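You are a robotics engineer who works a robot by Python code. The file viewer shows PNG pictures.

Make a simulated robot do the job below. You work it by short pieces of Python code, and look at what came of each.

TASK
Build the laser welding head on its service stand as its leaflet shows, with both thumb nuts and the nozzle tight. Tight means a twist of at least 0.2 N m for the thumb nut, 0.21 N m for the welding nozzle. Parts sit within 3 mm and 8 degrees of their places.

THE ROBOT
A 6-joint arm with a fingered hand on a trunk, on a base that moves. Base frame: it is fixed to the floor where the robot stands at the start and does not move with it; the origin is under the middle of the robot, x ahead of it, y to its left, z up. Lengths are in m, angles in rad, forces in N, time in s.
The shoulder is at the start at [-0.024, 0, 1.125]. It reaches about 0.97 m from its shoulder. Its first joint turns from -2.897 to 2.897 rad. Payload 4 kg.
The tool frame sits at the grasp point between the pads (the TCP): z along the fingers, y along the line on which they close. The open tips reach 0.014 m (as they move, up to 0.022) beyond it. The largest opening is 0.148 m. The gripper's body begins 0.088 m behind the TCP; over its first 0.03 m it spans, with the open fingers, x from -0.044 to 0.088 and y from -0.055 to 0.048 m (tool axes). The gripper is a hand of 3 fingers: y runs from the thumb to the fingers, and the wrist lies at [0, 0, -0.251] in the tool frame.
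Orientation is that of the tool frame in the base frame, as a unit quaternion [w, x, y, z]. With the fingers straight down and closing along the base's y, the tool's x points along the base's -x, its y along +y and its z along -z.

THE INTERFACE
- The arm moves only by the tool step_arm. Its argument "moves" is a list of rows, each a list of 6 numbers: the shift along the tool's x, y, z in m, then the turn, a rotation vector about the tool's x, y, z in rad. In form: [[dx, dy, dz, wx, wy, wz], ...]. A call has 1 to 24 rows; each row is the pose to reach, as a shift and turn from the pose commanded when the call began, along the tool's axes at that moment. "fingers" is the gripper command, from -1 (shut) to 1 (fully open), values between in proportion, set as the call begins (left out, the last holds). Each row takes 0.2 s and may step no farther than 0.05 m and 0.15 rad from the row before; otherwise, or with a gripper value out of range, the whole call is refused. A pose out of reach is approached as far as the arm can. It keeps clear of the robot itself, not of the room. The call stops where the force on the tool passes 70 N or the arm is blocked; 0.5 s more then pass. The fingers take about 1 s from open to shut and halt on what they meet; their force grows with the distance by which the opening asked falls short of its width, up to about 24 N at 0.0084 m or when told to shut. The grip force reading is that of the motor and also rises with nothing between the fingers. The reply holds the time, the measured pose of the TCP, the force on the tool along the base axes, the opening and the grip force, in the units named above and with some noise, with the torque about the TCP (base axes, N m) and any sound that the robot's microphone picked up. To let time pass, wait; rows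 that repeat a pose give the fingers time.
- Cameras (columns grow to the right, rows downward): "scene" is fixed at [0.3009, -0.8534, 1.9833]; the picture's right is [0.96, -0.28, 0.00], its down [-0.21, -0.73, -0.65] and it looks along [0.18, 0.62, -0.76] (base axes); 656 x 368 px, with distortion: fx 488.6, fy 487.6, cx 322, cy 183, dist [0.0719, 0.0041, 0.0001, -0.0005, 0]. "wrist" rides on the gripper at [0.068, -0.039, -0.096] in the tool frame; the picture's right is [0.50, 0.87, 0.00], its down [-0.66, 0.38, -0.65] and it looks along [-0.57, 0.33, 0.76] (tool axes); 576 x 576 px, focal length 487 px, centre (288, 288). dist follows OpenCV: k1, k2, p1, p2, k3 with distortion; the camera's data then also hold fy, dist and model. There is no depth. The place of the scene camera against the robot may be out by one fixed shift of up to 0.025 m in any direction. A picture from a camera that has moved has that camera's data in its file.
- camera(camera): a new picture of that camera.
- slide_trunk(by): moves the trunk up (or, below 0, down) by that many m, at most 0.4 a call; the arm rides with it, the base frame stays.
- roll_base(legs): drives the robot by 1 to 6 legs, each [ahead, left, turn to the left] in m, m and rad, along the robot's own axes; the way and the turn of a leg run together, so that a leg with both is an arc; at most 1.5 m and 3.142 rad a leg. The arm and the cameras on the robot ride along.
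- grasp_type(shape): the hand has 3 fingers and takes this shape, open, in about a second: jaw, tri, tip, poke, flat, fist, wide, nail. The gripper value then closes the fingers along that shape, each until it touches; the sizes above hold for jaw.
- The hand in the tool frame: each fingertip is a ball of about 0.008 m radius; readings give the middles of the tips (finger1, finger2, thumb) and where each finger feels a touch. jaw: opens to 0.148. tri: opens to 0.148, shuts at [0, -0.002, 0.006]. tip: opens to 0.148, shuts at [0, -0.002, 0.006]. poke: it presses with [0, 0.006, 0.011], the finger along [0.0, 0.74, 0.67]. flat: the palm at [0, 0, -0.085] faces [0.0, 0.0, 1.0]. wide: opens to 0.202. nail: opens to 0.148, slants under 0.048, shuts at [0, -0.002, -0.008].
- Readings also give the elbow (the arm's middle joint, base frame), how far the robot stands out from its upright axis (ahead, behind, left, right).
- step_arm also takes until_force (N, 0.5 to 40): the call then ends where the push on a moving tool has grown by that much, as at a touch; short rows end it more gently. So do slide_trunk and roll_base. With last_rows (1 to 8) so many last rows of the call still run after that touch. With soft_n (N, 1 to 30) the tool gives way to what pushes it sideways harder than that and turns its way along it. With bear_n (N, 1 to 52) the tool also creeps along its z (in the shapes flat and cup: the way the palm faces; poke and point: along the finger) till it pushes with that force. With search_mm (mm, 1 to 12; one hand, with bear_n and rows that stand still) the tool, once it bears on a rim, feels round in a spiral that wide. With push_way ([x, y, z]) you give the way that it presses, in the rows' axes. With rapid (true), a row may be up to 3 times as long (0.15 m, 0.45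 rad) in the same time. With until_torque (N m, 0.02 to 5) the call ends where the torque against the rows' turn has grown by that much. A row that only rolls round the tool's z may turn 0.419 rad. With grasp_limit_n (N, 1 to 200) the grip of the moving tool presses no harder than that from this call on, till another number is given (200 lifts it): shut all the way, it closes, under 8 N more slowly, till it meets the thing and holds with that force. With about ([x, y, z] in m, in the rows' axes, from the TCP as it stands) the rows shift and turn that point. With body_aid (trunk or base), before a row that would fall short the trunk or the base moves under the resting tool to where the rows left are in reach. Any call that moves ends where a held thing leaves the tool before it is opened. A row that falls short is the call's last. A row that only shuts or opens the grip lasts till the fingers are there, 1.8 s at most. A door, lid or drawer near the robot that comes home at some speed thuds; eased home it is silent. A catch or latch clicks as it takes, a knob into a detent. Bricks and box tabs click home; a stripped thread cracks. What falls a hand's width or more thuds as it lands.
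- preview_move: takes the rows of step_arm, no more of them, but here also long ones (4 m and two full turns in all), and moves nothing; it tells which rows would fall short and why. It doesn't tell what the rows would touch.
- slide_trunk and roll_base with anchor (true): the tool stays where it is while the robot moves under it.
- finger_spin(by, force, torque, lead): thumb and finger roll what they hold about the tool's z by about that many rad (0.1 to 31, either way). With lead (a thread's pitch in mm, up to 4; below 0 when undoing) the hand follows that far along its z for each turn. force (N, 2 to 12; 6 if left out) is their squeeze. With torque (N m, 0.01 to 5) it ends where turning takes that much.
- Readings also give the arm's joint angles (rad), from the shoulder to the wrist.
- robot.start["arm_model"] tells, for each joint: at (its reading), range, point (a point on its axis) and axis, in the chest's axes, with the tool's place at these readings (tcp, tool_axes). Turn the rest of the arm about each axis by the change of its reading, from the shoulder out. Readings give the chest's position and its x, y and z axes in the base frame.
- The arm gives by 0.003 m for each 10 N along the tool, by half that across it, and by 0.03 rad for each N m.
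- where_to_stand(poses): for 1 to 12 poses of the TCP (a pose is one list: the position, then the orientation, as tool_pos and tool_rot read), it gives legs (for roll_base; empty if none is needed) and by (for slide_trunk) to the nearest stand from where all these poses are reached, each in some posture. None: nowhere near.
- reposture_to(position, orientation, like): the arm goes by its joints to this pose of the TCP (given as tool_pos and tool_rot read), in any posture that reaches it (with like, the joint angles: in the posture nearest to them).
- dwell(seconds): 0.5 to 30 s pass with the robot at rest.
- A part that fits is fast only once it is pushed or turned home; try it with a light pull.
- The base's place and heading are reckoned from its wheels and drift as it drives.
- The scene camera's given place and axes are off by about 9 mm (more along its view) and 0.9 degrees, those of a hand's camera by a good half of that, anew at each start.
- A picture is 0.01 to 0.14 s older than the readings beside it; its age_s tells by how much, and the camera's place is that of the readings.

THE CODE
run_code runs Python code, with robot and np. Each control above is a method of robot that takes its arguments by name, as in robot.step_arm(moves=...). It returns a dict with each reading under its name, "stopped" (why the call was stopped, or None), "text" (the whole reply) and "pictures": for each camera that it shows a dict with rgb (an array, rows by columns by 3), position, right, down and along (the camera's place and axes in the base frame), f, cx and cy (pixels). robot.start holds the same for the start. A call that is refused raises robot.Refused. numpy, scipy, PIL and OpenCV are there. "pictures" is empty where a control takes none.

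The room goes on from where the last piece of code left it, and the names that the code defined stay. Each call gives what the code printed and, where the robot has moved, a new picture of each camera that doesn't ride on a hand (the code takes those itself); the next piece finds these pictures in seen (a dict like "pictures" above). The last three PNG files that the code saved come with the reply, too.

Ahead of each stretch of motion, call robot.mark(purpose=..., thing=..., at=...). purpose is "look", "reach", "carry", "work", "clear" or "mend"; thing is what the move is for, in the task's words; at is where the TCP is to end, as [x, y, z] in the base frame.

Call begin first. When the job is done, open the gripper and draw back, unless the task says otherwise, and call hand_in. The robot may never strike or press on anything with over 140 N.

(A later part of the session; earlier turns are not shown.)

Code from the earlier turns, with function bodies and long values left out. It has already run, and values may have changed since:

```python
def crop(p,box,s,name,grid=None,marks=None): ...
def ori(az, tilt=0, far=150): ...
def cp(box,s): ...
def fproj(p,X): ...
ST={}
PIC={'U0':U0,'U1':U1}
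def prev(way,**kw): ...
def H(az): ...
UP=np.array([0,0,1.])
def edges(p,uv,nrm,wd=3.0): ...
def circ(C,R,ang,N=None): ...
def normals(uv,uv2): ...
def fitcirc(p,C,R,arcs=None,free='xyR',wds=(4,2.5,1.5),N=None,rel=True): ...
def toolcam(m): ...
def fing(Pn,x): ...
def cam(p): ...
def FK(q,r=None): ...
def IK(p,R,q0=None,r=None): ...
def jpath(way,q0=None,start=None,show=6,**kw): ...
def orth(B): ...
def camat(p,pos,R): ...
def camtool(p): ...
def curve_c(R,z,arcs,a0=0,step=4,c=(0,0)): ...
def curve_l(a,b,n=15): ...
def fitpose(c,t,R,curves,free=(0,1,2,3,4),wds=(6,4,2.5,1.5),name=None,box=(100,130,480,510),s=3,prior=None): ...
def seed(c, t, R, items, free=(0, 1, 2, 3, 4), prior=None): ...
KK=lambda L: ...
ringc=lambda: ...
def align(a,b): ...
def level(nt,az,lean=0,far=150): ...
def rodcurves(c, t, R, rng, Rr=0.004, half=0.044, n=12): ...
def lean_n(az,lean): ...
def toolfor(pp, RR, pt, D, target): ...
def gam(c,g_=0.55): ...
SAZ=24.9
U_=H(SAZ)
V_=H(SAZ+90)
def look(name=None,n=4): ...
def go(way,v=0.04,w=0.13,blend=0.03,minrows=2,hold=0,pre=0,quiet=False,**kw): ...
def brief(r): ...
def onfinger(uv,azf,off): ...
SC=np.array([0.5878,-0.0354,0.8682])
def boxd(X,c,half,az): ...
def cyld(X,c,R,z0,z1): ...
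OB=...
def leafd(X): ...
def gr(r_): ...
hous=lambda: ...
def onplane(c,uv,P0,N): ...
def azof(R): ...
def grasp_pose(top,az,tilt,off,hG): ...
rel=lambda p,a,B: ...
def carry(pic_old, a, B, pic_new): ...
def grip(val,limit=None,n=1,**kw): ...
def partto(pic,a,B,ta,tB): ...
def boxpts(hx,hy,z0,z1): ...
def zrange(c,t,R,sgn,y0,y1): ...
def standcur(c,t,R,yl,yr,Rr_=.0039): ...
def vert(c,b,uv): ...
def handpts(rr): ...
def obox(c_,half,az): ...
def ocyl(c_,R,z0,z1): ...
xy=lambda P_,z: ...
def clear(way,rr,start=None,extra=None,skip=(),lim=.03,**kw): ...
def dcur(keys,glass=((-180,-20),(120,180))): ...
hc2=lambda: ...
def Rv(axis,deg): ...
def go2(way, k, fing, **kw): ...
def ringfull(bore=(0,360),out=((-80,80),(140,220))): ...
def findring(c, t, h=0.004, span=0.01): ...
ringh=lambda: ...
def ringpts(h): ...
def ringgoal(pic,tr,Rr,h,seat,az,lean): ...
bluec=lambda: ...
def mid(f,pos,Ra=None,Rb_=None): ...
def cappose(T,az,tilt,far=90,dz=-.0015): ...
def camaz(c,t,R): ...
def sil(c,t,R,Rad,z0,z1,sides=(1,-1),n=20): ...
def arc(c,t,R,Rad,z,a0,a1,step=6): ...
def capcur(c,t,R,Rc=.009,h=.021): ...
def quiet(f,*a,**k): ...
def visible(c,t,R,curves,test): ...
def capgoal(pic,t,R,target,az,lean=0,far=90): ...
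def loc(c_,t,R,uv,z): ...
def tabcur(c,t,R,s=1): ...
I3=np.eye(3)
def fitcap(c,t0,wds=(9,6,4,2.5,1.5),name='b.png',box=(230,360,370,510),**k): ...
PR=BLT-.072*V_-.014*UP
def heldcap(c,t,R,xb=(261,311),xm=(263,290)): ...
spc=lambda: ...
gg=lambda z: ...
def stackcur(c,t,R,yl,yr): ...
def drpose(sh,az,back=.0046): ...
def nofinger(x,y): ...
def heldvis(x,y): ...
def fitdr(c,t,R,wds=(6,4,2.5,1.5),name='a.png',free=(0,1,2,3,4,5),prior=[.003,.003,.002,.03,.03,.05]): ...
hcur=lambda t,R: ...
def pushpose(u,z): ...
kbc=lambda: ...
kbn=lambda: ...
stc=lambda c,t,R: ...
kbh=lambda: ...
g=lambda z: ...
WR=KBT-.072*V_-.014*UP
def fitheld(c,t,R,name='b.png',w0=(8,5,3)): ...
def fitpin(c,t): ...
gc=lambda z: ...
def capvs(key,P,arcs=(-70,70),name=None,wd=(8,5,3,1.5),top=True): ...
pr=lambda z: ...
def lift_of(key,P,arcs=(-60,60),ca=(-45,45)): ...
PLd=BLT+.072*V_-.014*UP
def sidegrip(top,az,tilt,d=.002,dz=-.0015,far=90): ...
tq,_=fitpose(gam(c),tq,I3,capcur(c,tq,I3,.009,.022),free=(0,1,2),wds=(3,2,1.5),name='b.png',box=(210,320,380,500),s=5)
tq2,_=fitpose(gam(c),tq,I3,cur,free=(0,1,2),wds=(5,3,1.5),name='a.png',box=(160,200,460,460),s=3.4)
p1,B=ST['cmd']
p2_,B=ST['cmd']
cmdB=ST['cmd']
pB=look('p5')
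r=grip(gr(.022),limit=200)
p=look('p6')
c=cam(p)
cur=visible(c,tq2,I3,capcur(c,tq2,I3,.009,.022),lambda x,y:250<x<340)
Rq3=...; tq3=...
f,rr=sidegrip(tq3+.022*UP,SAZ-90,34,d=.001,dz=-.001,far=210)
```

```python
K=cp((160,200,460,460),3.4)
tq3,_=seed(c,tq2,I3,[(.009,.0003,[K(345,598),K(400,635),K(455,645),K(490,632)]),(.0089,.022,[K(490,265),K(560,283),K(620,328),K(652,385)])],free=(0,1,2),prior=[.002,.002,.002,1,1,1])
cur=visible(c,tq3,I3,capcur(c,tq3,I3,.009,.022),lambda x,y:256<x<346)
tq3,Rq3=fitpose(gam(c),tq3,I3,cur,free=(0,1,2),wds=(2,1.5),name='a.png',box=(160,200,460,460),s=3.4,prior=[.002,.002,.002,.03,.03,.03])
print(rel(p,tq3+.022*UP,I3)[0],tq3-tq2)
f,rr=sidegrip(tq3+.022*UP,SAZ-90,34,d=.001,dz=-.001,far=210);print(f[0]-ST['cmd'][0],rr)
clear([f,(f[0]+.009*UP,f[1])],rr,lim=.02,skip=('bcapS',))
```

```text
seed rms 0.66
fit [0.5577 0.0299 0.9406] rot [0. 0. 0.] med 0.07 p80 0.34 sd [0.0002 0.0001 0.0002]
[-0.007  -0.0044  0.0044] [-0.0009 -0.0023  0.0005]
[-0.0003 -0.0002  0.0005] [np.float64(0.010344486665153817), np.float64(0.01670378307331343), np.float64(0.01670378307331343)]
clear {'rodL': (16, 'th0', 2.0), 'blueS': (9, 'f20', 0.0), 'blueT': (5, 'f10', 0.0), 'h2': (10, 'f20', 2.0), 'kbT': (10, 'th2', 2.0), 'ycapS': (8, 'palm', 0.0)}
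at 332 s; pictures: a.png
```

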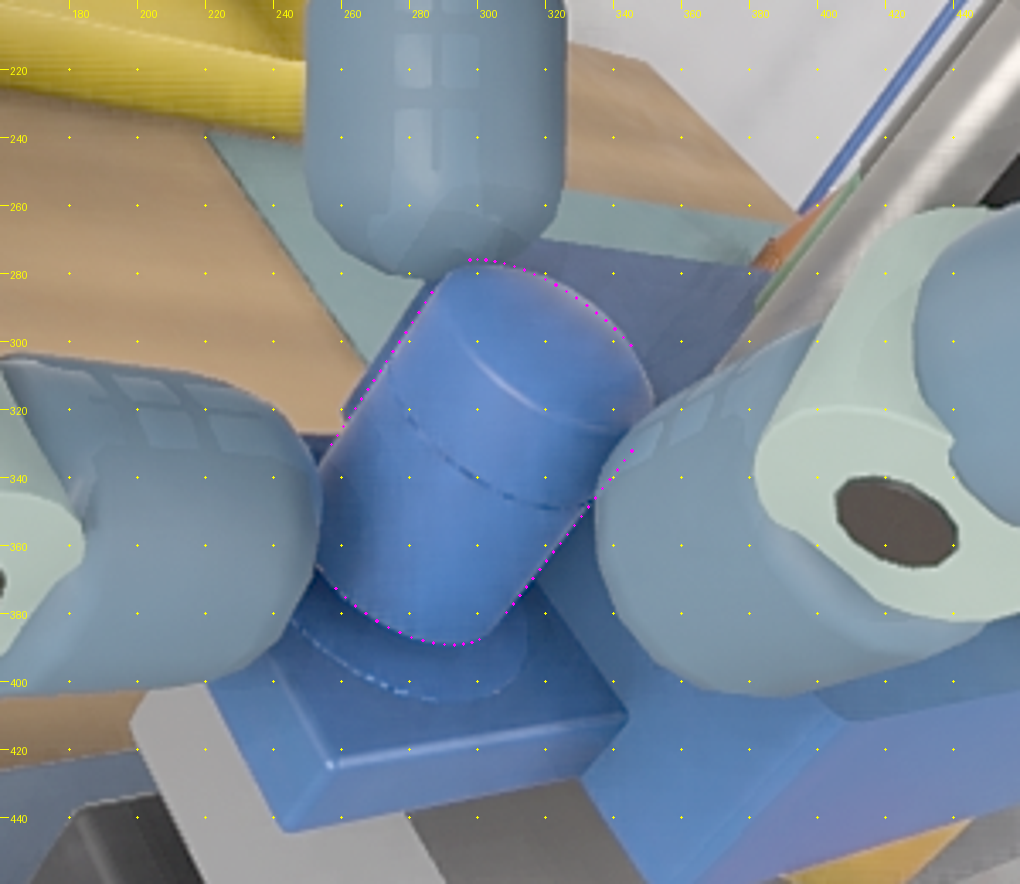

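```python
f,rr=sidegrip(tq3+.022*UP,SAZ-90,34,d=.003,dz=-.0008,far=210)
r=go([f],minrows=1)
r=grip(-1,limit=6)
p1,B=ST['cmd']
r=go([(p1+.007*UP,B)],v=.003,until_force=4)
cmdB=ST['cmd']
pB=look('p7');ST['cmd']=cmdB
crop(gam(cam(pB)),(160,200,460,460),3.4,'a.png',grid=20)
```

```text
t: 332.7 | tool_pos: [0.5555, 0.0363, 0.9614] | force: [-0.1, 0.5, -0.1] | moment: [0.03, 0.0, -0.03] | finger_gap: 0.0286 | finger_force: 0.0 | fingertips: [[0.0193, 0.0109, 0.0058], [-0.0187, 0.011, 0.0056], [-0.0001, -0.0224, 0.0058]] | joint angles: [-0.901, 0.564, 0.0, 1.765, -0.705, 1.143, 0.382]
  err mm [ 0.8 -0.5 -0.4] deg [ 0.16 -0.31  0.46]
t: 333.9 | tool_pos: [0.5556, 0.0367, 0.9614] | force: [-0.1, 0.7, -0.4] | mean force: [-0.11, 0.2, 0.31] | moment: [0.0, 0.0, -0.02] | finger_gap: 0.0161 | finger_force: 4.2 | fingertips: [[0.0115, 0.0068, 0.0055], [-0.0137, 0.0082, 0.0064], [0.0001, -0.0159, 0.0053]] | touch: [[0.0067, 0.0046, 0.0094], [-0.0083, 0.0036, 0.0044], [-0.0022, -0.0106, 0.004]] | joint angles: [-0.901, 0.564, 0.0, 1.765, -0.705, 1.143, 0.382]
t: 335.0 | tool_pos: [0.5569, 0.0362, 0.9687] | force: [0.5, 0.2, -0.3] | moment: [0.03, -0.03, -0.01] | finger_gap: 0.0156 | finger_force: 4.4 | fingertips: [[0.0116, 0.0064, 0.0051], [-0.0131, 0.0085, 0.0059], [0.0001, -0.0159, 0.0053]] | touch: [[0.0069, 0.0051, 0.0088], [-0.0083, 0.0046, 0.0046], [-0.0021, -0.011, 0.0048]] | joint angles: [-0.902, 0.552, 0.0, 1.759, -0.7, 1.155, 0.37]
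  err mm [ 1.9 -0.1 -0.1] deg [ 0.23 -0.32  0.49]
at 335 s; pictures: scene, a.png
```

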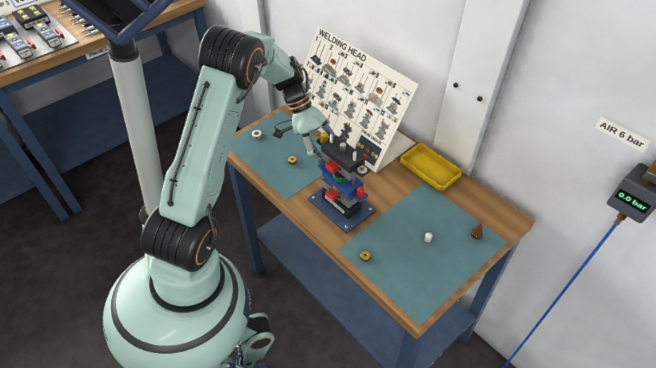

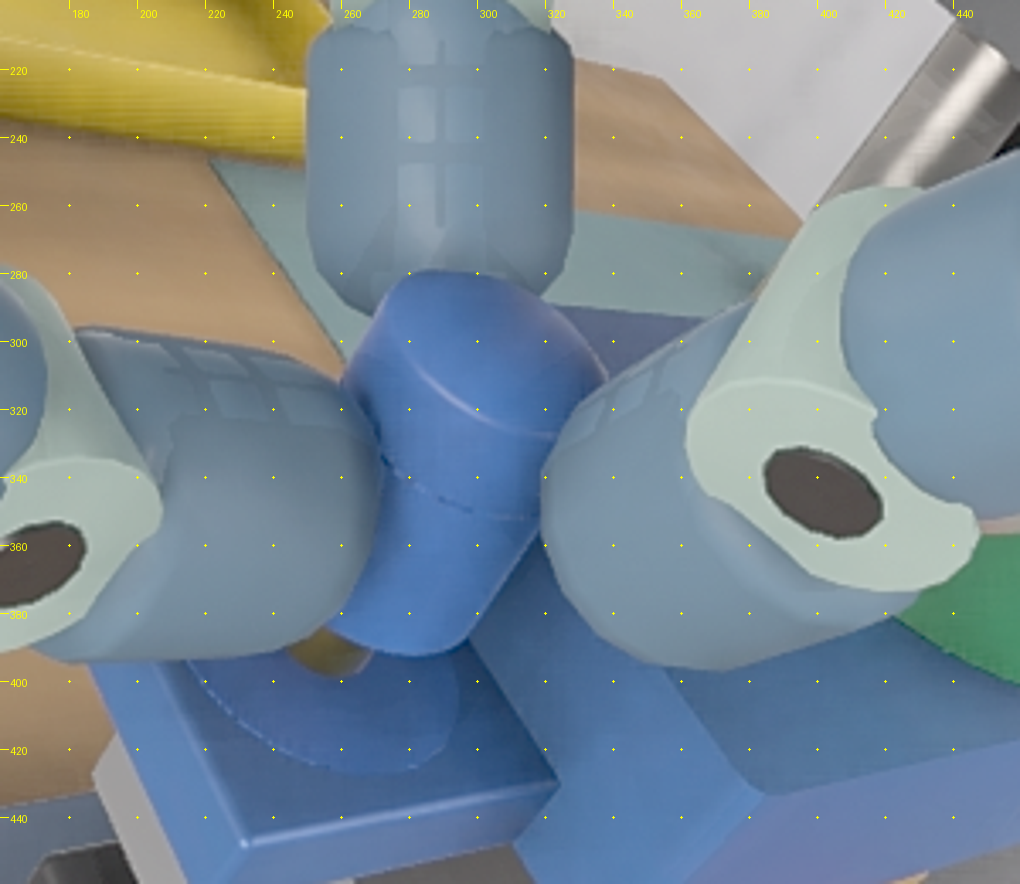

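```python
robot.mark(purpose='work',thing='blue cap',at=(p1-.002*UP).tolist())
r=go([(p1,B)],v=.004)
r=go([(p1-.0095*UP,B)],v=.002,until_force=12,grasp_limit_n=14,fingers=-1)
cmdB=ST['cmd'];print(cmdB[0]-p1)
pB=look('p8');ST['cmd']=cmdB
crop(gam(cam(pB)),(160,200,460,460),3.4,'a.png',grid=20)
```

```text
t: 335.9 | tool_pos: [0.5559, 0.0362, 0.9612] | force: [-0.1, -0.6, 1.3] | moment: [0.03, -0.01, 0.0] | finger_gap: 0.0156 | finger_force: 4.6 | fingertips: [[0.0117, 0.0082, 0.0051], [-0.0133, 0.0075, 0.0056], [0.0001, -0.0159, 0.0053]] | touch: [[0.0076, 0.0046, 0.0094], [-0.0086, 0.0041, 0.0052], [-0.002, -0.0116, 0.0054]] | joint angles: [-0.902, 0.565, 0.0, 1.761, -0.705, 1.145, 0.38]
  err mm [ 1.3 -0.5 -0.1] deg [ 0.09 -0.21  0.35]
t: 337.8 | tool_pos: [0.556, 0.0366, 0.9595] | force: [-1.7, 0.5, 4.2] | moment: [0.03, 0.04, 0.01] | finger_gap: 0.0163 | finger_force: 14.0 | fingertips: [[0.0109, 0.0067, 0.0042], [-0.0139, 0.0074, 0.0063], [0.0002, -0.0165, 0.0046]] | touch: [[0.007, 0.0066, 0.0112], [-0.0103, 0.0045, 0.0048], [-0.0021, -0.0109, 0.0047]] | joint angles: [-0.901, 0.569, 0.0, 1.761, -0.705, 1.141, 0.382] | stopped in row 7: the force on the tool changed by as much as was asked; the commanded pose now lies on the row's line, as far along as the tool got
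  err mm [1.3 0.3 7.2] deg [ 0.1  -0.22  0.42]
[ 0.      0.     -0.0023]
at 338 s; pictures: scene, a.png
```

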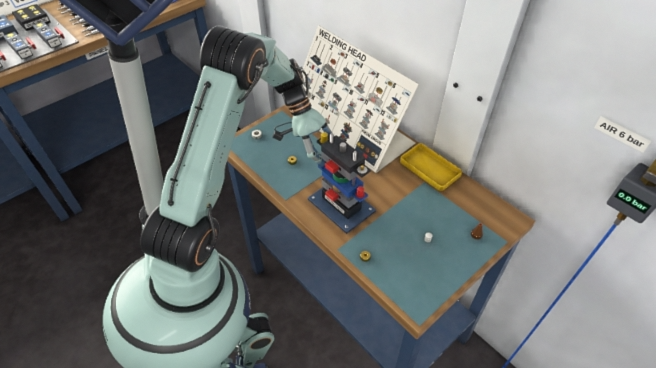

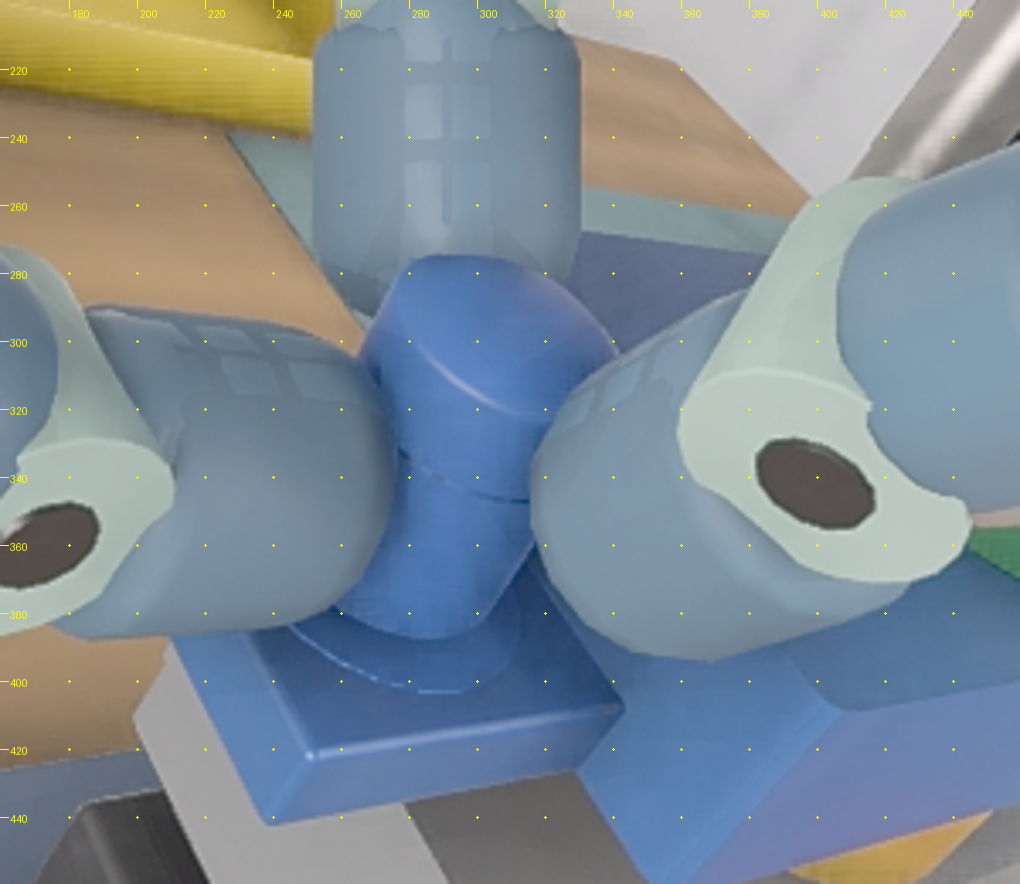

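```python
p2_,B=ST['cmd']
r=go([(p2_-.0085*UP,B)],v=.002,until_force=16,grasp_limit_n=20,fingers=-1)
cmdB=ST['cmd'];print(cmdB[0]-p2_)
pB=look('p9');ST['cmd']=cmdB
crop(gam(cam(pB)),(160,200,460,460),3.4,'a.png',grid=20)
```

```text
t: 339.2 | tool_pos: [0.5549, 0.0388, 0.9555] | force: [-1.9, 1.9, 15.2] | moment: [-0.02, 0.05, -0.01] | finger_gap: 0.0163 | finger_force: 20.3 | fingertips: [[0.009, 0.0054, 0.0036], [-0.0129, 0.0075, 0.0046], [0.0002, -0.0165, 0.0046]] | touch: [[0.006, 0.0051, 0.0107], [-0.0104, 0.0036, 0.0048], [-0.0017, -0.0103, 0.005]] | joint angles: [-0.902, 0.578, 0.0, 1.761, -0.709, 1.134, 0.393]
  err mm [-0.   1.8  4.1] deg [ 0.12 -0.44  0.52]
[ 0.      0.     -0.0085]
at 339 s; pictures: scene, a.png
```

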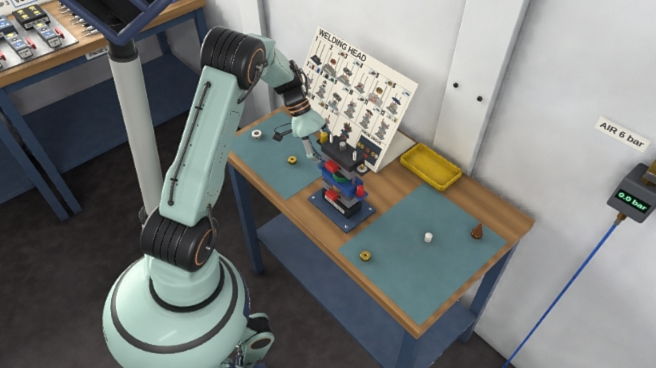

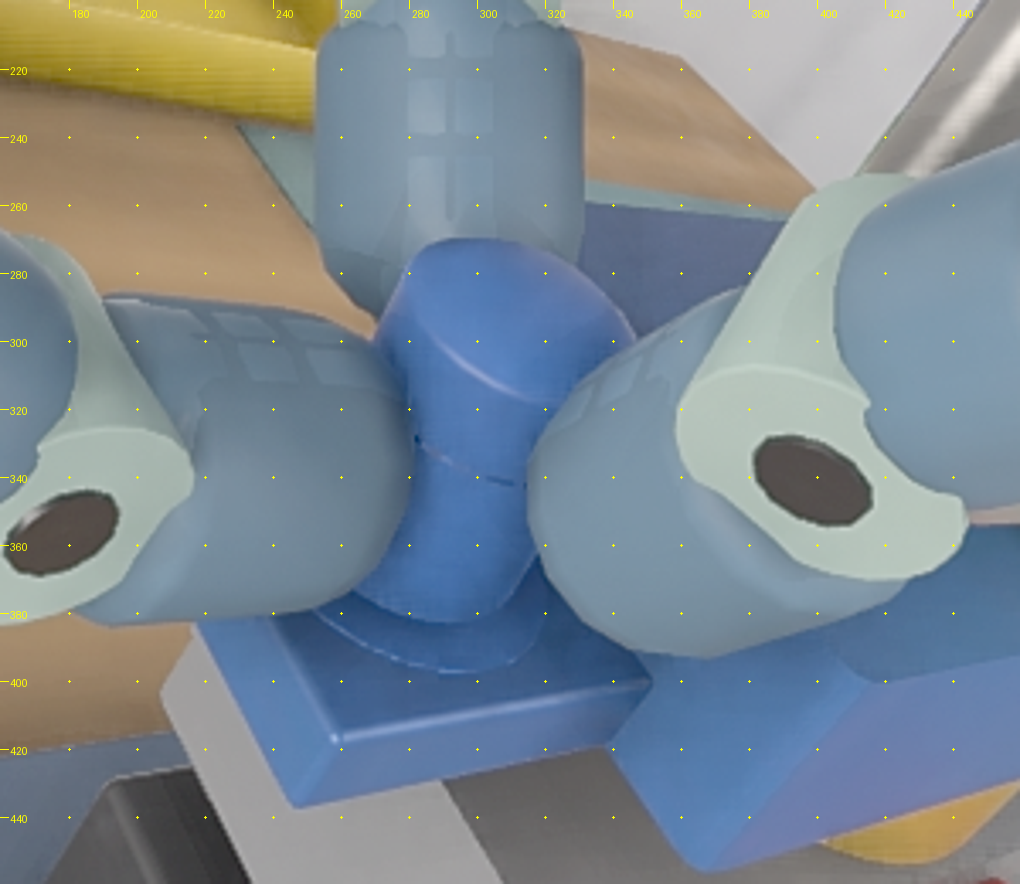

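```python
def toppress(top,az,tilt,far,h,inw=.001):
    R=ori(az,tilt,far);F=top+h*UP+inw*H(az)   # middle of the lowest fingertip
    return F-R@(-H(far)*.0065+[0,0,.0055]),R
ctop=tq3+.0225*UP
for tl in(34,30,27):
    g0=toppress(ctop,SAZ-90,tl,210,.015);g1=toppress(ctop,SAZ-90,tl,210,.004)
    print(tl,g0[0]-p1);clear([g1],.007,start=g0,lim=.02,skip=('bcapS',))
g0=toppress(ctop,SAZ-90,34,210,.015)
clear([(p1+.014*UP+.003*V_,B),g0],.022,start=(p1,B),lim=.02)
```

```text
34 [ 0.0044 -0.0095  0.0241]
clear {'rodL': (5, 'th0', 0.0), 'blueS': (13, 'f20', 2.0), 'h2': (-2, 'f20', 0.0), 'kbS': (5, 'f21', 0.0), 'kbT': (4, 'th1', 0.0), 'ycapS': (10, 'palm', 2.0)}
30 [ 0.0046 -0.01    0.0239]
clear {'rodL': (5, 'th0', 0.75), 'blueS': (13, 'f20', 2.0), 'h2': (-4, 'f20', 0.0), 'kbS': (2, 'f21', 0.0), 'kbT': (5, 'th1', 0.0), 'ycapS': (8, 'palm', 2.0)}
27 [ 0.0048 -0.0104  0.0238]
clear {'rodL': (4, 'th0', 0.0), 'blueS': (12, 'th0', 2.0), 'h2': (-5, 'f20', 0.0), 'kbS': (0, 'f21', 0.0), 'kbT': (5, 'th1', 0.0), 'ycapS': (5, 'palm', 2.0)}
clear {'rodL': (8, 'th0', 2.0), 'blueS': (8, 'f20', 0.0), 'blueT': (2, 'f10', 0.0), 'bcapS': (-1, 'f10', 1.75), 'h2': (-7, 'f20', 2.0), 'kbS': (4, 'th1', 2.0), 'kbT': (9, 'th1', 2.0), 'ycapS': (5, 'palm', 0.0)}
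at 339 s; pictures: none, as the robot has not moved
```

```python
for tl in(42,48,54):
    g0=toppress(ctop,SAZ-90,tl,210,.014,-.001);g1=toppress(ctop,SAZ-90,tl,210,.004,-.001)
    q,e,ok=IK(*g1,np.array([-.9,.6,0,1.7,-.7,1.2,.4]))
    print(tl,g0[0]-p1,q.round(2),ok);clear([g1],.007,start=g0,lim=.02,skip=('bcapS',))
    Xh,Rdh,lab=handpts(.007);W=g1[0]+Xh@g1[1].T;m=[i for i,l in enumerate(lab) if l=='f10'];print('  f1 link',np.round((W[m][::2]-ctop)@np.stack([V_,UP],1)*1000,1).tolist())
```

```text
42 [ 0.0031 -0.0066  0.0233] [-0.93  0.61  0.    1.72 -0.77  1.28  0.43] True
clear {'rodL': (8, 'th0', 0.0), 'blueS': (15, 'f10', 2.0), 'h2': (3, 'f20', 0.0), 'kbS': (13, 'f21', 0.0), 'kbT': (5, 'th1', 0.0), 'ycapS': (16, 'th1', 0.0)}
  f1 link [[1.0, 3.3], [7.9, 3.4], [14.7, 3.4], [21.6, 3.5], [28.4, 3.6]]
48 [ 0.0027 -0.0058  0.0234] [-0.96  0.66  0.    1.68 -0.82  1.37  0.47] True
clear {'rodL': (9, 'th0', 0.5), 'blueS': (15, 'f10', 2.0), 'blueT': (19, 'f10', 2.0), 'h2': (5, 'f20', 0.0), 'kbS': (17, 'f21', 0.0), 'kbT': (6, 'th1', 0.0), 'ycapS': (18, 'th1', 0.0)}
  f1 link [[1.0, 3.3], [7.8, 2.6], [14.6, 2.0], [21.4, 1.3], [28.2, 0.7]]
54 [ 0.0023 -0.005   0.0234] [-0.98  0.72  0.    1.65 -0.86  1.45  0.51] True
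clear {'rodL': (10, 'th0', 0.0), 'blueS': (15, 'f10', 2.0), 'blueT': (17, 'f10', 2.0), 'h2': (7, 'f20', 0.0), 'kbT': (7, 'th1', 0.0), 'ycapS': (20, 'th1', 0.0)}
  f1 link [[0.9, 3.3], [7.6, 1.9], [14.3, 0.6], [21.0, -0.8], [27.7, -2.1]]
at 339 s; pictures: none, as the robot has not moved
```

```python
def rimpress(top,az,tilt,far,h,d=-.001,r_=.0115):
    R=ori(az,tilt,far);F=top+h*UP+d*H(az)
    return F-R@(H(far)*r_/2+[0,0,.006]),R
ctop=tq3+.022*UP
g0=rimpress(ctop,SAZ-90,35,210,.0115);g1=rimpress(ctop,SAZ-90,35,210,0)
print(g0[0]-p1,g1[0]-p1,'f1 at end over tab',((g1[0]+g1[1]@(H(30)*.0115+[0,0,.006]))-(tq3-.002*UP))@np.stack([V_,UP],1))
clear([g1],.0115,start=g0,lim=.02,skip=('bcapS',))
clear([g0],.0205,start=(p1,B),lim=.02)
```

```text
[-0.0008  0.0018  0.0135] [-0.0008  0.0018  0.002 ] f1 at end over tab [0.0151 0.0141]
clear {'rodL': (16, 'th0', 0.0), 'blueS': (12, 'f20', 2.0), 'blueT': (7, 'f10', 2.0), 'h2': (10, 'f20', 0.0), 'kbT': (9, 'th2', 0.0), 'ycapS': (10, 'palm', 2.0)}
clear {'rodL': (15, 'th0', 0.0), 'blueS': (8, 'f20', 0.0), 'blueT': (2, 'f10', 0.0), 'bcapS': (1, 'th0', 0.0), 'h2': (8, 'f20', 2.0), 'kbS': (19, 'f21', 2.0), 'kbT': (10, 'th2', 0.0), 'ycapS': (5, 'palm', 0.0)}
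at 339 s; pictures: none, as the robot has not moved
```

```python
r=go([(p1,B)],v=.005,fingers=gr(.0205),grasp_limit_n=200,hold=1)
r=go([g0],v=.006)
pA=look('p10')
ca=cam(pA)
tq4,_=fitpose(gam(ca),tq3,I3,visible(ca,tq3,I3,capcur(ca,tq3,I3,.009,.022),lambda x,y:250<x<335),free=(0,1,2),wds=(5,3,1.5),name='b.png',box=(160,220,460,480),s=3.4,prior=[.002,.002,.002,.03,.03,.03])
print(tq4-tq3)
```

```text
t: 340.4 | tool_pos: [0.5556, 0.0358, 0.9605] | force: [-0.9, 0.7, -0.1] | moment: [0.01, 0.02, 0.0] | finger_gap: 0.023 | finger_force: 0.1 | fingertips: [[0.0123, 0.0085, 0.0049], [-0.0172, 0.0085, 0.0058], [0.0004, -0.0187, 0.0053]] | joint angles: [-0.901, 0.569, 0.0, 1.763, -0.707, 1.141, 0.384] | heard: snap
  err mm [ 1.3 -0.2 -2.6] deg [ 0.1  -0.26  0.46]
t: 341.7 | tool_pos: [0.5552, 0.037, 0.9748] | force: [0.3, -0.1, 0.2] | moment: [-0.05, 0.0, 0.0] | finger_gap: 0.0257 | finger_force: 0.1 | fingertips: [[0.017, 0.0102, 0.0058], [-0.0182, 0.0101, 0.0055], [0.0003, -0.0193, 0.0053]] | joint angles: [-0.911, 0.55, 0.0, 1.754, -0.703, 1.176, 0.374]
  err mm [ 1.2 -1.1 -2.2] deg [ 0.32 -0.21  0.43]
fit [0.5592 0.0296 0.9375] rot [0. 0. 0.] med 0.14 p80 0.41 sd [0.0003 0.0002 0.0002]
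[ 0.0015 -0.0003 -0.0031]
at 342 s; pictures: scene, b.png
```

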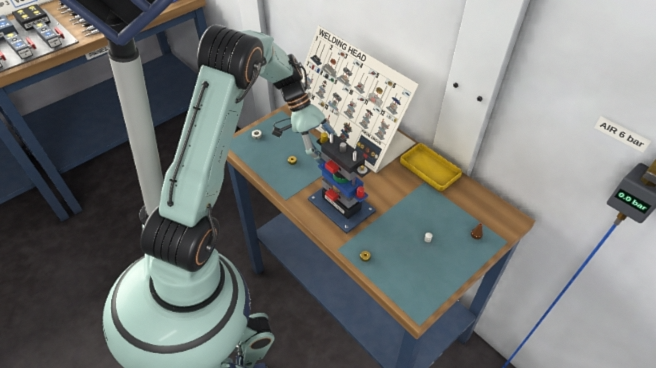

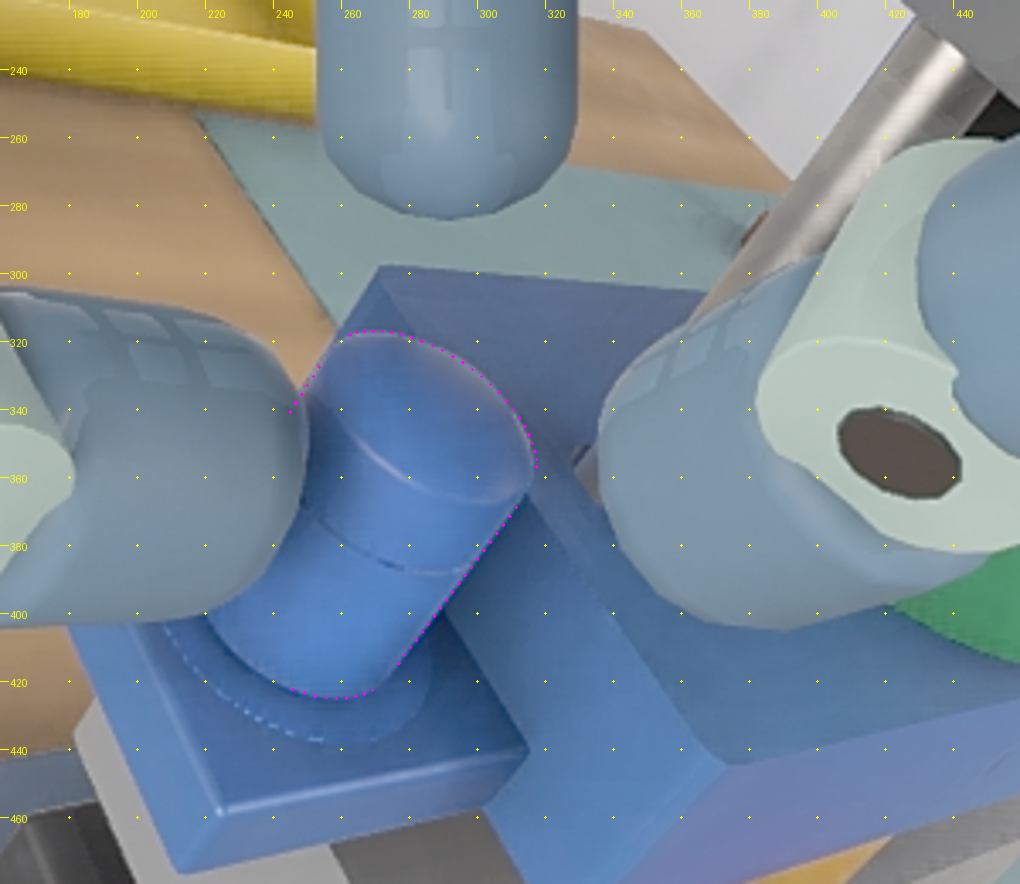

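```python
def lift2(key,capb,name=None):
    c_=cam(PIC[key]);g_=gam(c_)
    a_,_=camaz(c_,capb,I3)
    (tc_,_),s2=quiet(fitpose,g_,capb,I3,arc(c_,capb,I3,.009,.0003,-10,55,3)+sil(c_,capb,I3,.009,.002,.008,sides=(1,)),free=(0,1),wds=(3,1.5))
    best=[]
    for z0 in(0,.001,.002):
        (td_,_),s1=quiet(fitpose,g_,tc_-z0*UP,I3,arc(c_,tc_,I3,.0126,0,-10,50,2),free=(2,),wds=(3,1.5));best.append(round((tc_-td_)[2]*1000,2))
    print(key,best)
    if name:
        u=fproj(c_,tc_)[0].astype(int);crop(g_,(u[0]-60,u[1]-50,u[0]+60,u[1]+50),7,name,marks=np.vstack([fproj(c_,circ(tc_+.0003*UP,.009,np.radians(np.arange(0,360,10)))),fproj(c_,circ(tc_,.0126,np.radians(np.arange(0,360,6))))]))
lift2('p1',tq,'a.png');lift2('p2',tq2);lift2('p6',tq3);lift2('p10',tq4,'b.png')
```

```text
p1 [np.float64(-1.54), np.float64(2.04), np.float64(2.04)]
p2 [np.float64(-1.11), np.float64(1.91), np.float64(1.92)]
p6 [np.float64(-0.68), np.float64(1.83), np.float64(1.83)]
numpy/_core/fromnumeric.py:3860: RuntimeWarning: Mean of empty slice.
  return _methods._mean(a, axis=axis, dtype=dtype,
numpy/_core/_methods.py:144: RuntimeWarning: invalid value encountered in scalar divide
  ret = ret.dtype.type(ret / rcount)
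Traceback (most recent call last):
  File "code187", line 12, in <module>
    lift2('p1',tq,'a.png');lift2('p2',tq2);lift2('p6',tq3);lift2('p10',tq4,'b.png')
                                                           ~~~~~^^^^^^^^^^^^^^^^^^^
  File "code187", line 8, in lift2
    (td_,_),s1=quiet(fitpose,g_,tc_-z0*UP,I3,arc(c_,tc_,I3,.0126,0,-10,50,2),free=(2,),wds=(3,1.5));best.append(round((tc_-td_)[2]*1000,2))
               ~~~~~^^^^^^^^^^^^^^^^^^^^^^^^^^^^^^^^^^^^^^^^^^^^^^^^^^^^^^^^^^^^^^^^^^^^^^^^^^^^^^^
  File "code91", line 14, in quiet
    with contextlib.redirect_stdout(s): o=f(*a,**k)
                                          ~^^^^^^^^
  File "code23", line 18, in fitpose
    sl=least_squares(f,x[free],loss='cauchy',f_scale=max(.35,wd/6),x_scale=np.array([1e-3]*3+[.02]*3)[free]);x[free]=sl.x
ValueError: Residuals are not finite in the initial point.
at 342 s; pictures: a.png
```

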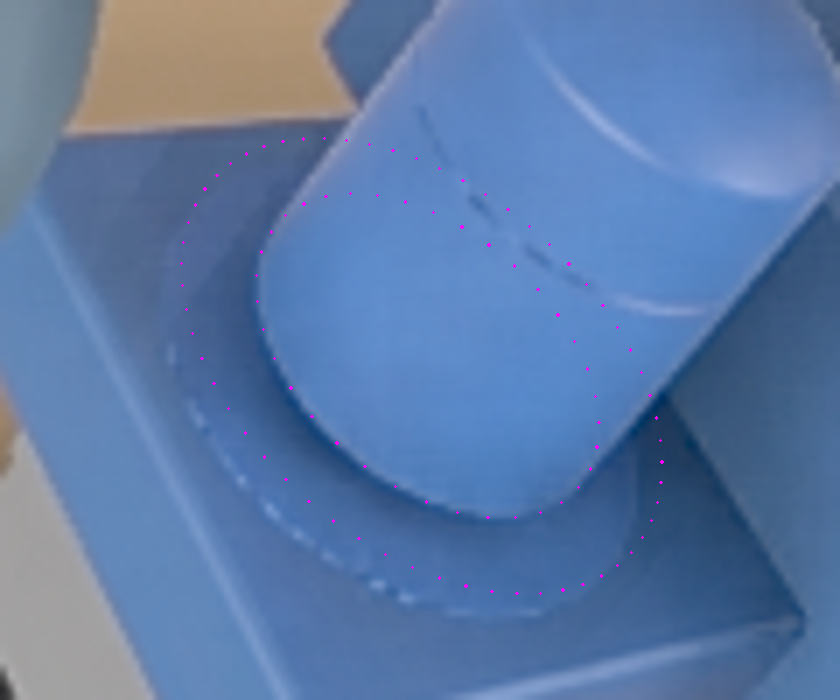

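```python
c_=cam(PIC['p10']);g_=gam(c_)
tc_,_=fitpose(g_,tq4,I3,arc(c_,tq4,I3,.009,.0003,-30,55,3)+sil(c_,tq4,I3,.009,.002,.012,sides=(1,)),free=(0,1),wds=(3,1.5))
for z0 in(.0005,.001):
    td_,_=fitpose(g_,tc_-z0*UP,I3,arc(c_,tc_,I3,.0126,0,-10,50,2),free=(2,),wds=(3,1.5));print((tc_-td_)[2]*1000)
u=fproj(c_,tc_)[0].astype(int);crop(g_,(u[0]-60,u[1]-50,u[0]+60,u[1]+50),7,'b.png',marks=np.vstack([fproj(c_,circ(tc_+.0003*UP,.009,np.radians(np.arange(0,360,10)))),fproj(c_,circ(tc_,.0126,np.radians(np.arange(0,360,6))))]))
```

```text
fit [0.559  0.0297 0.9375] rot [0. 0. 0.] med 0.07 p80 0.18 sd [0. 0.]
fit [0.559  0.0297 0.937 ] rot [0. 0. 0.] med 0.12 p80 0.18 sd [0.]
0.4884770266549987
fit [0.559  0.0297 0.937 ] rot [0. 0. 0.] med 0.12 p80 0.18 sd [0.]
0.4884621100715858
at 342 s; pictures: b.png
```

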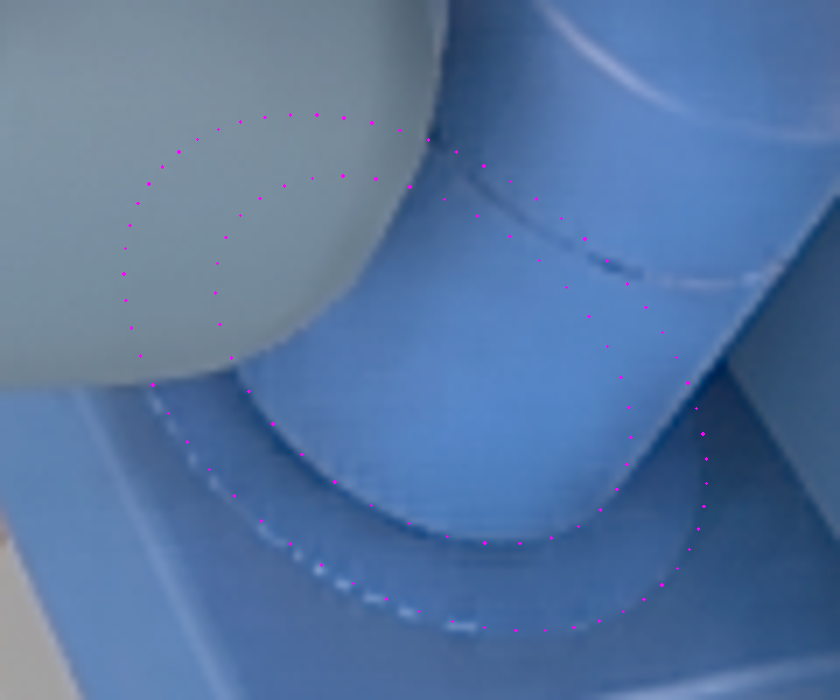

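```python
f,rr=sidegrip(tq4+.022*UP,SAZ-90,34,d=.0025,dz=-.0002,far=210)
robot.mark(purpose='work',thing='blue cap',at=f[0].tolist())
r=go([f],v=.006)
r=grip(-1,limit=6)
p1,B=ST['cmd']
r=go([(p1+.005*UP,B)],v=.001,until_force=2)
cmdB=ST['cmd'];print(cmdB[0]-p1)
pB=look('p11');ST['cmd']=cmdB
crop(gam(cam(pB)),(160,200,460,460),3.4,'a.png',grid=20)
```

```text
t: 342.9 | tool_pos: [0.5574, 0.037, 0.9602] | force: [-0.2, -0.3, -0.5] | moment: [0.0, 0.0, -0.01] | finger_gap: 0.0261 | finger_force: 0.1 | fingertips: [[0.0176, 0.0106, 0.0059], [-0.0182, 0.0101, 0.0055], [-0.0001, -0.0198, 0.0052]] | joint angles: [-0.902, 0.578, 0.0, 1.745, -0.7, 1.159, 0.382]
  err mm [0.9 0.7 0. ] deg [-0.43 -0.22 -0.12]
t: 344.2 | tool_pos: [0.557, 0.0375, 0.9603] | force: [-1.4, 1.6, 0.0] | mean force: [-0.74, 0.9, 0.44] | moment: [0.1, 0.04, -0.04] | finger_gap: 0.0198 | finger_force: 3.5 | fingertips: [[0.0173, 0.01, 0.0062], [-0.0141, 0.0077, 0.0052], [-0.0001, -0.0181, 0.0062]] | touch: [[0.0187, 0.0064, 0.015], [-0.0096, 0.0032, 0.0052], [-0.0021, -0.0116, 0.0055]] | joint angles: [-0.902, 0.576, 0.0, 1.745, -0.696, 1.159, 0.38]
t: 345.5 | tool_pos: [0.5567, 0.0377, 0.9616] | force: [0.0, -0.8, 0.1] | moment: [0.0, -0.01, -0.03] | finger_gap: 0.0188 | finger_force: 4.1 | fingertips: [[0.0122, 0.006, 0.0041], [-0.0134, 0.0101, 0.0062], [0.0006, -0.0166, 0.006]] | touch: [[0.0057, 0.0027, 0.0064], [-0.0096, 0.0041, 0.0052], [-0.0025, -0.0107, 0.0058]] | joint angles: [-0.902, 0.574, 0.0, 1.749, -0.696, 1.157, 0.38] | stopped in row 4: the force on the tool changed by as much as was asked; the commanded pose now lies on the row's line, as far along as the tool got
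  err mm [-0.1  0.9 -3.7] deg [-0.3  -0.05 -0.2 ]
[0.     0.     0.0013]
at 345 s; pictures: scene, a.png
```

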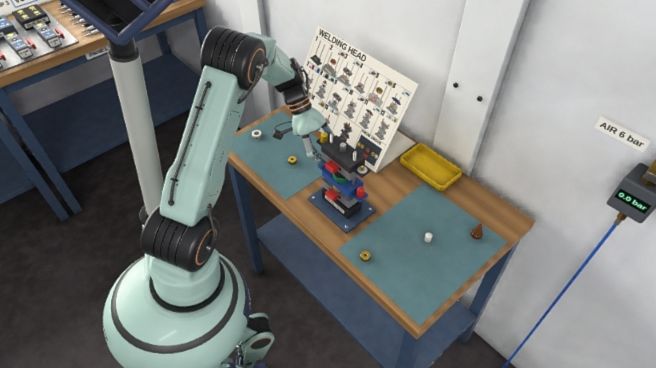

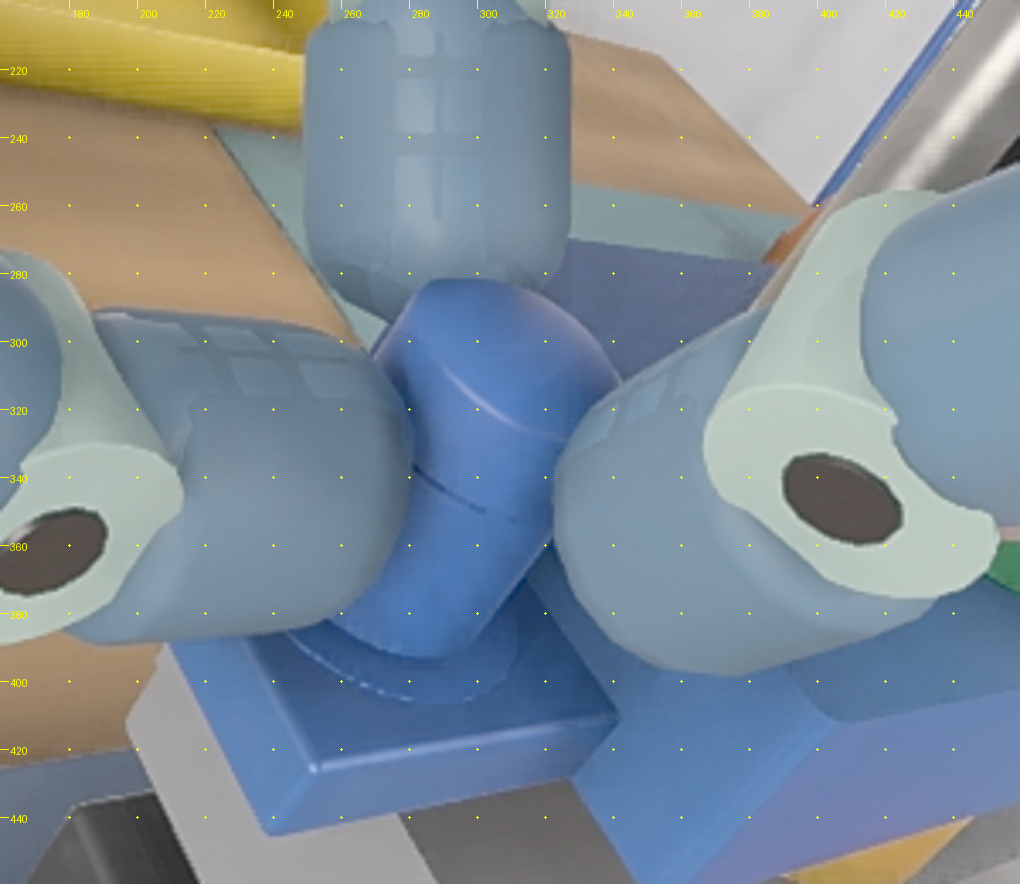

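```python
crop(gam(cam(PIC['e7'])),(100,220,280,400),5.5,'a.png',grid=20)
crop(gam(cam(PIC['b5'])),(190,360,400,510),5,'b.png',grid=20)
crop(gam(cam(PIC['e5'])),(130,390,320,560),5.5,'c.png',grid=20)
```

```text
at 345 s; pictures: a.png, b.png, c.png
```

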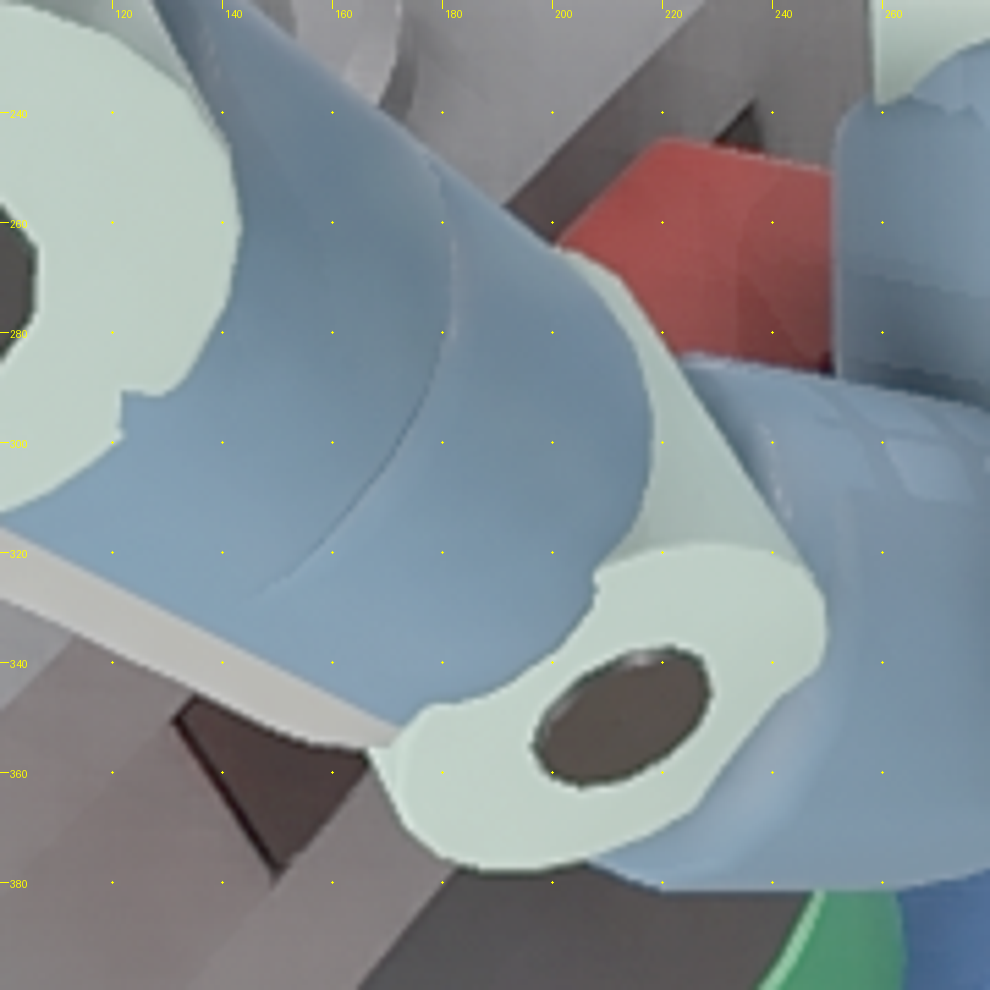

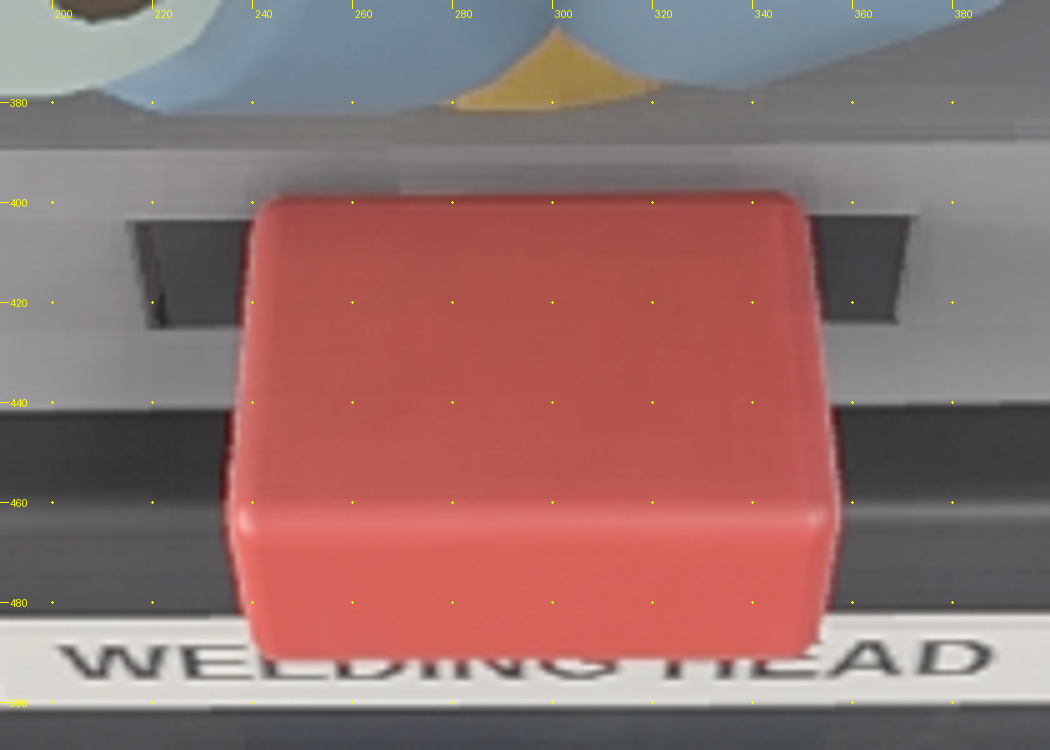

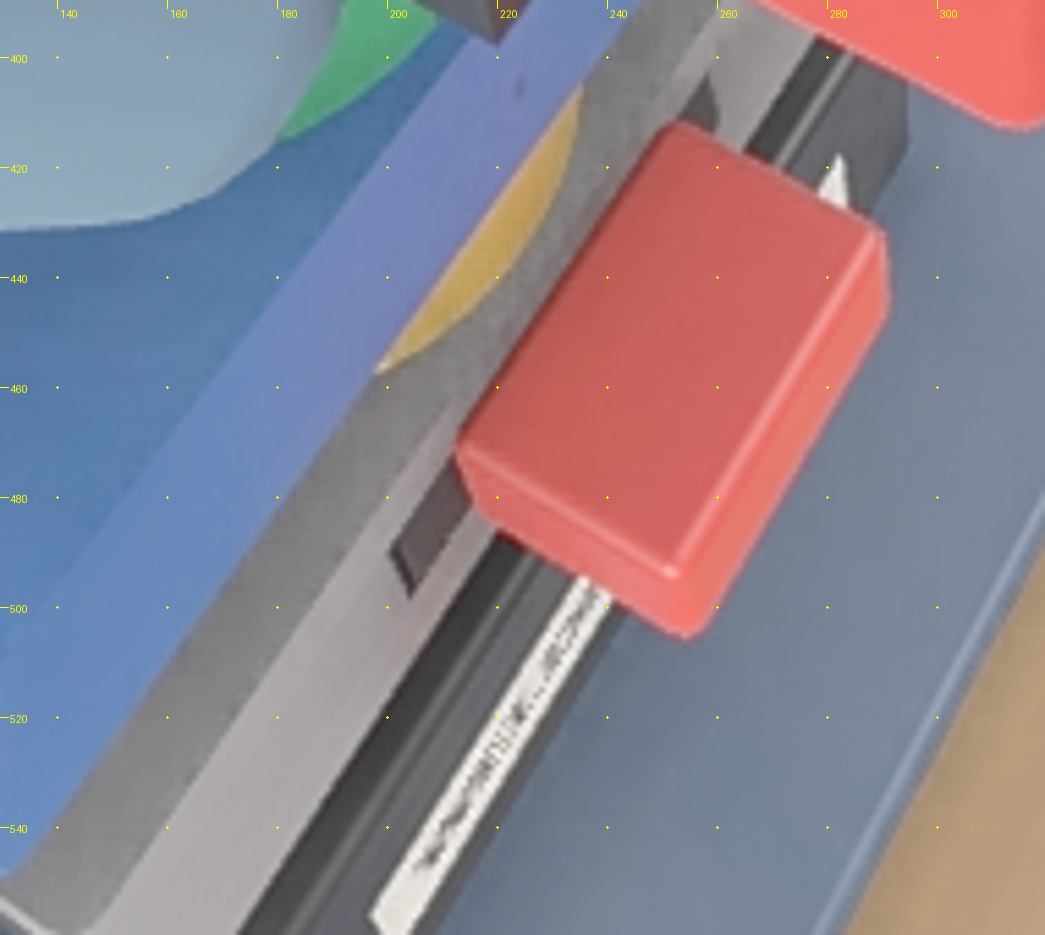

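```python
OB['wpin']=ocyl(WR,.004,WR[2],WR[2]+.013)
OB['bcapS']=ocyl(PLd,.009,PLd[2],PLd[2]+.023)
p0,R0=ST['cmd']
rtop=PR+.024*UP
g0=rimpress(rtop,SAZ+90,28,90,.0115);g1=rimpress(rtop,SAZ+90,28,90,0);B=g0[1]
clear([g1],.0115,start=g0,lim=.02,skip=('rcapS',))
pre_=(g0[0]-.022*B[:,2]-.012*V_,B)
w1=[(p0-.02*R0[:,2]+.008*V_,R0)]
w2=[(SC-.05*U_+.125*V_+.125*UP,ori(SAZ-90,24,210)),(SC-.125*U_+.06*V_+.125*UP,ori(SAZ-75,10,210)),(SC-.13*U_-.05*V_+.125*UP,ori(SAZ+75,8,90)),(SC-.06*U_-.12*V_+.125*UP,ori(SAZ+90,22,90)),pre_]
jpath(w1+w2);clear(w1+w2,.022,lim=.03);clear([g0],.022,start=pre_,lim=.02)
```

```text
clear {'rodR': (16, 'f20', 0.0), 'blueS': (11, 'f10', 2.0), 'blueT': (8, 'th0', 2.0), 'h2': (8, 'f10', 0.0), 'kbS': (16, 'f11', 0.0), 'kbT': (7, 'f22', 1.5), 'wpin': (14, 'palm', 2.0)}
rows 16 bad 0 min|j5| 0.61 max step [0.13 0.11 0.   0.15 0.15 0.12 0.35] end [-0.    0.43  0.    1.75  0.5   1.1  -2.29]
clear {'rodL': (14, 'th0', 0.0), 'blueS': (7, 'f20', 0.0), 'blueT': (1, 'f10', 0.0), 'bcapS': (2, 'th0', 0.0), 'rcapS': (27, 'f20', 15.0), 'h2': (12, 'f21', 0.0), 'dr2S': (24, 'f21', 7.75), 'kbS': (21, 'f21', 12.25), 'kbT': (3, 'f21', 15.0), 'ycapS': (4, 'palm', 0.0), 'wpin': (17, 'f21', 14.5)}
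clear {'rodR': (17, 'f20', 2.0), 'blueS': (19, 'f20', 2.0), 'blueT': (17, 'th0', 2.0), 'rcapS': (9, 'th0', 2.0), 'h2': (5, 'f20', 2.0), 'kbS': (15, 'f11', 2.0), 'kbT': (10, 'f12', 2.0)}
at 345 s; pictures: none, as the robot has not moved
```

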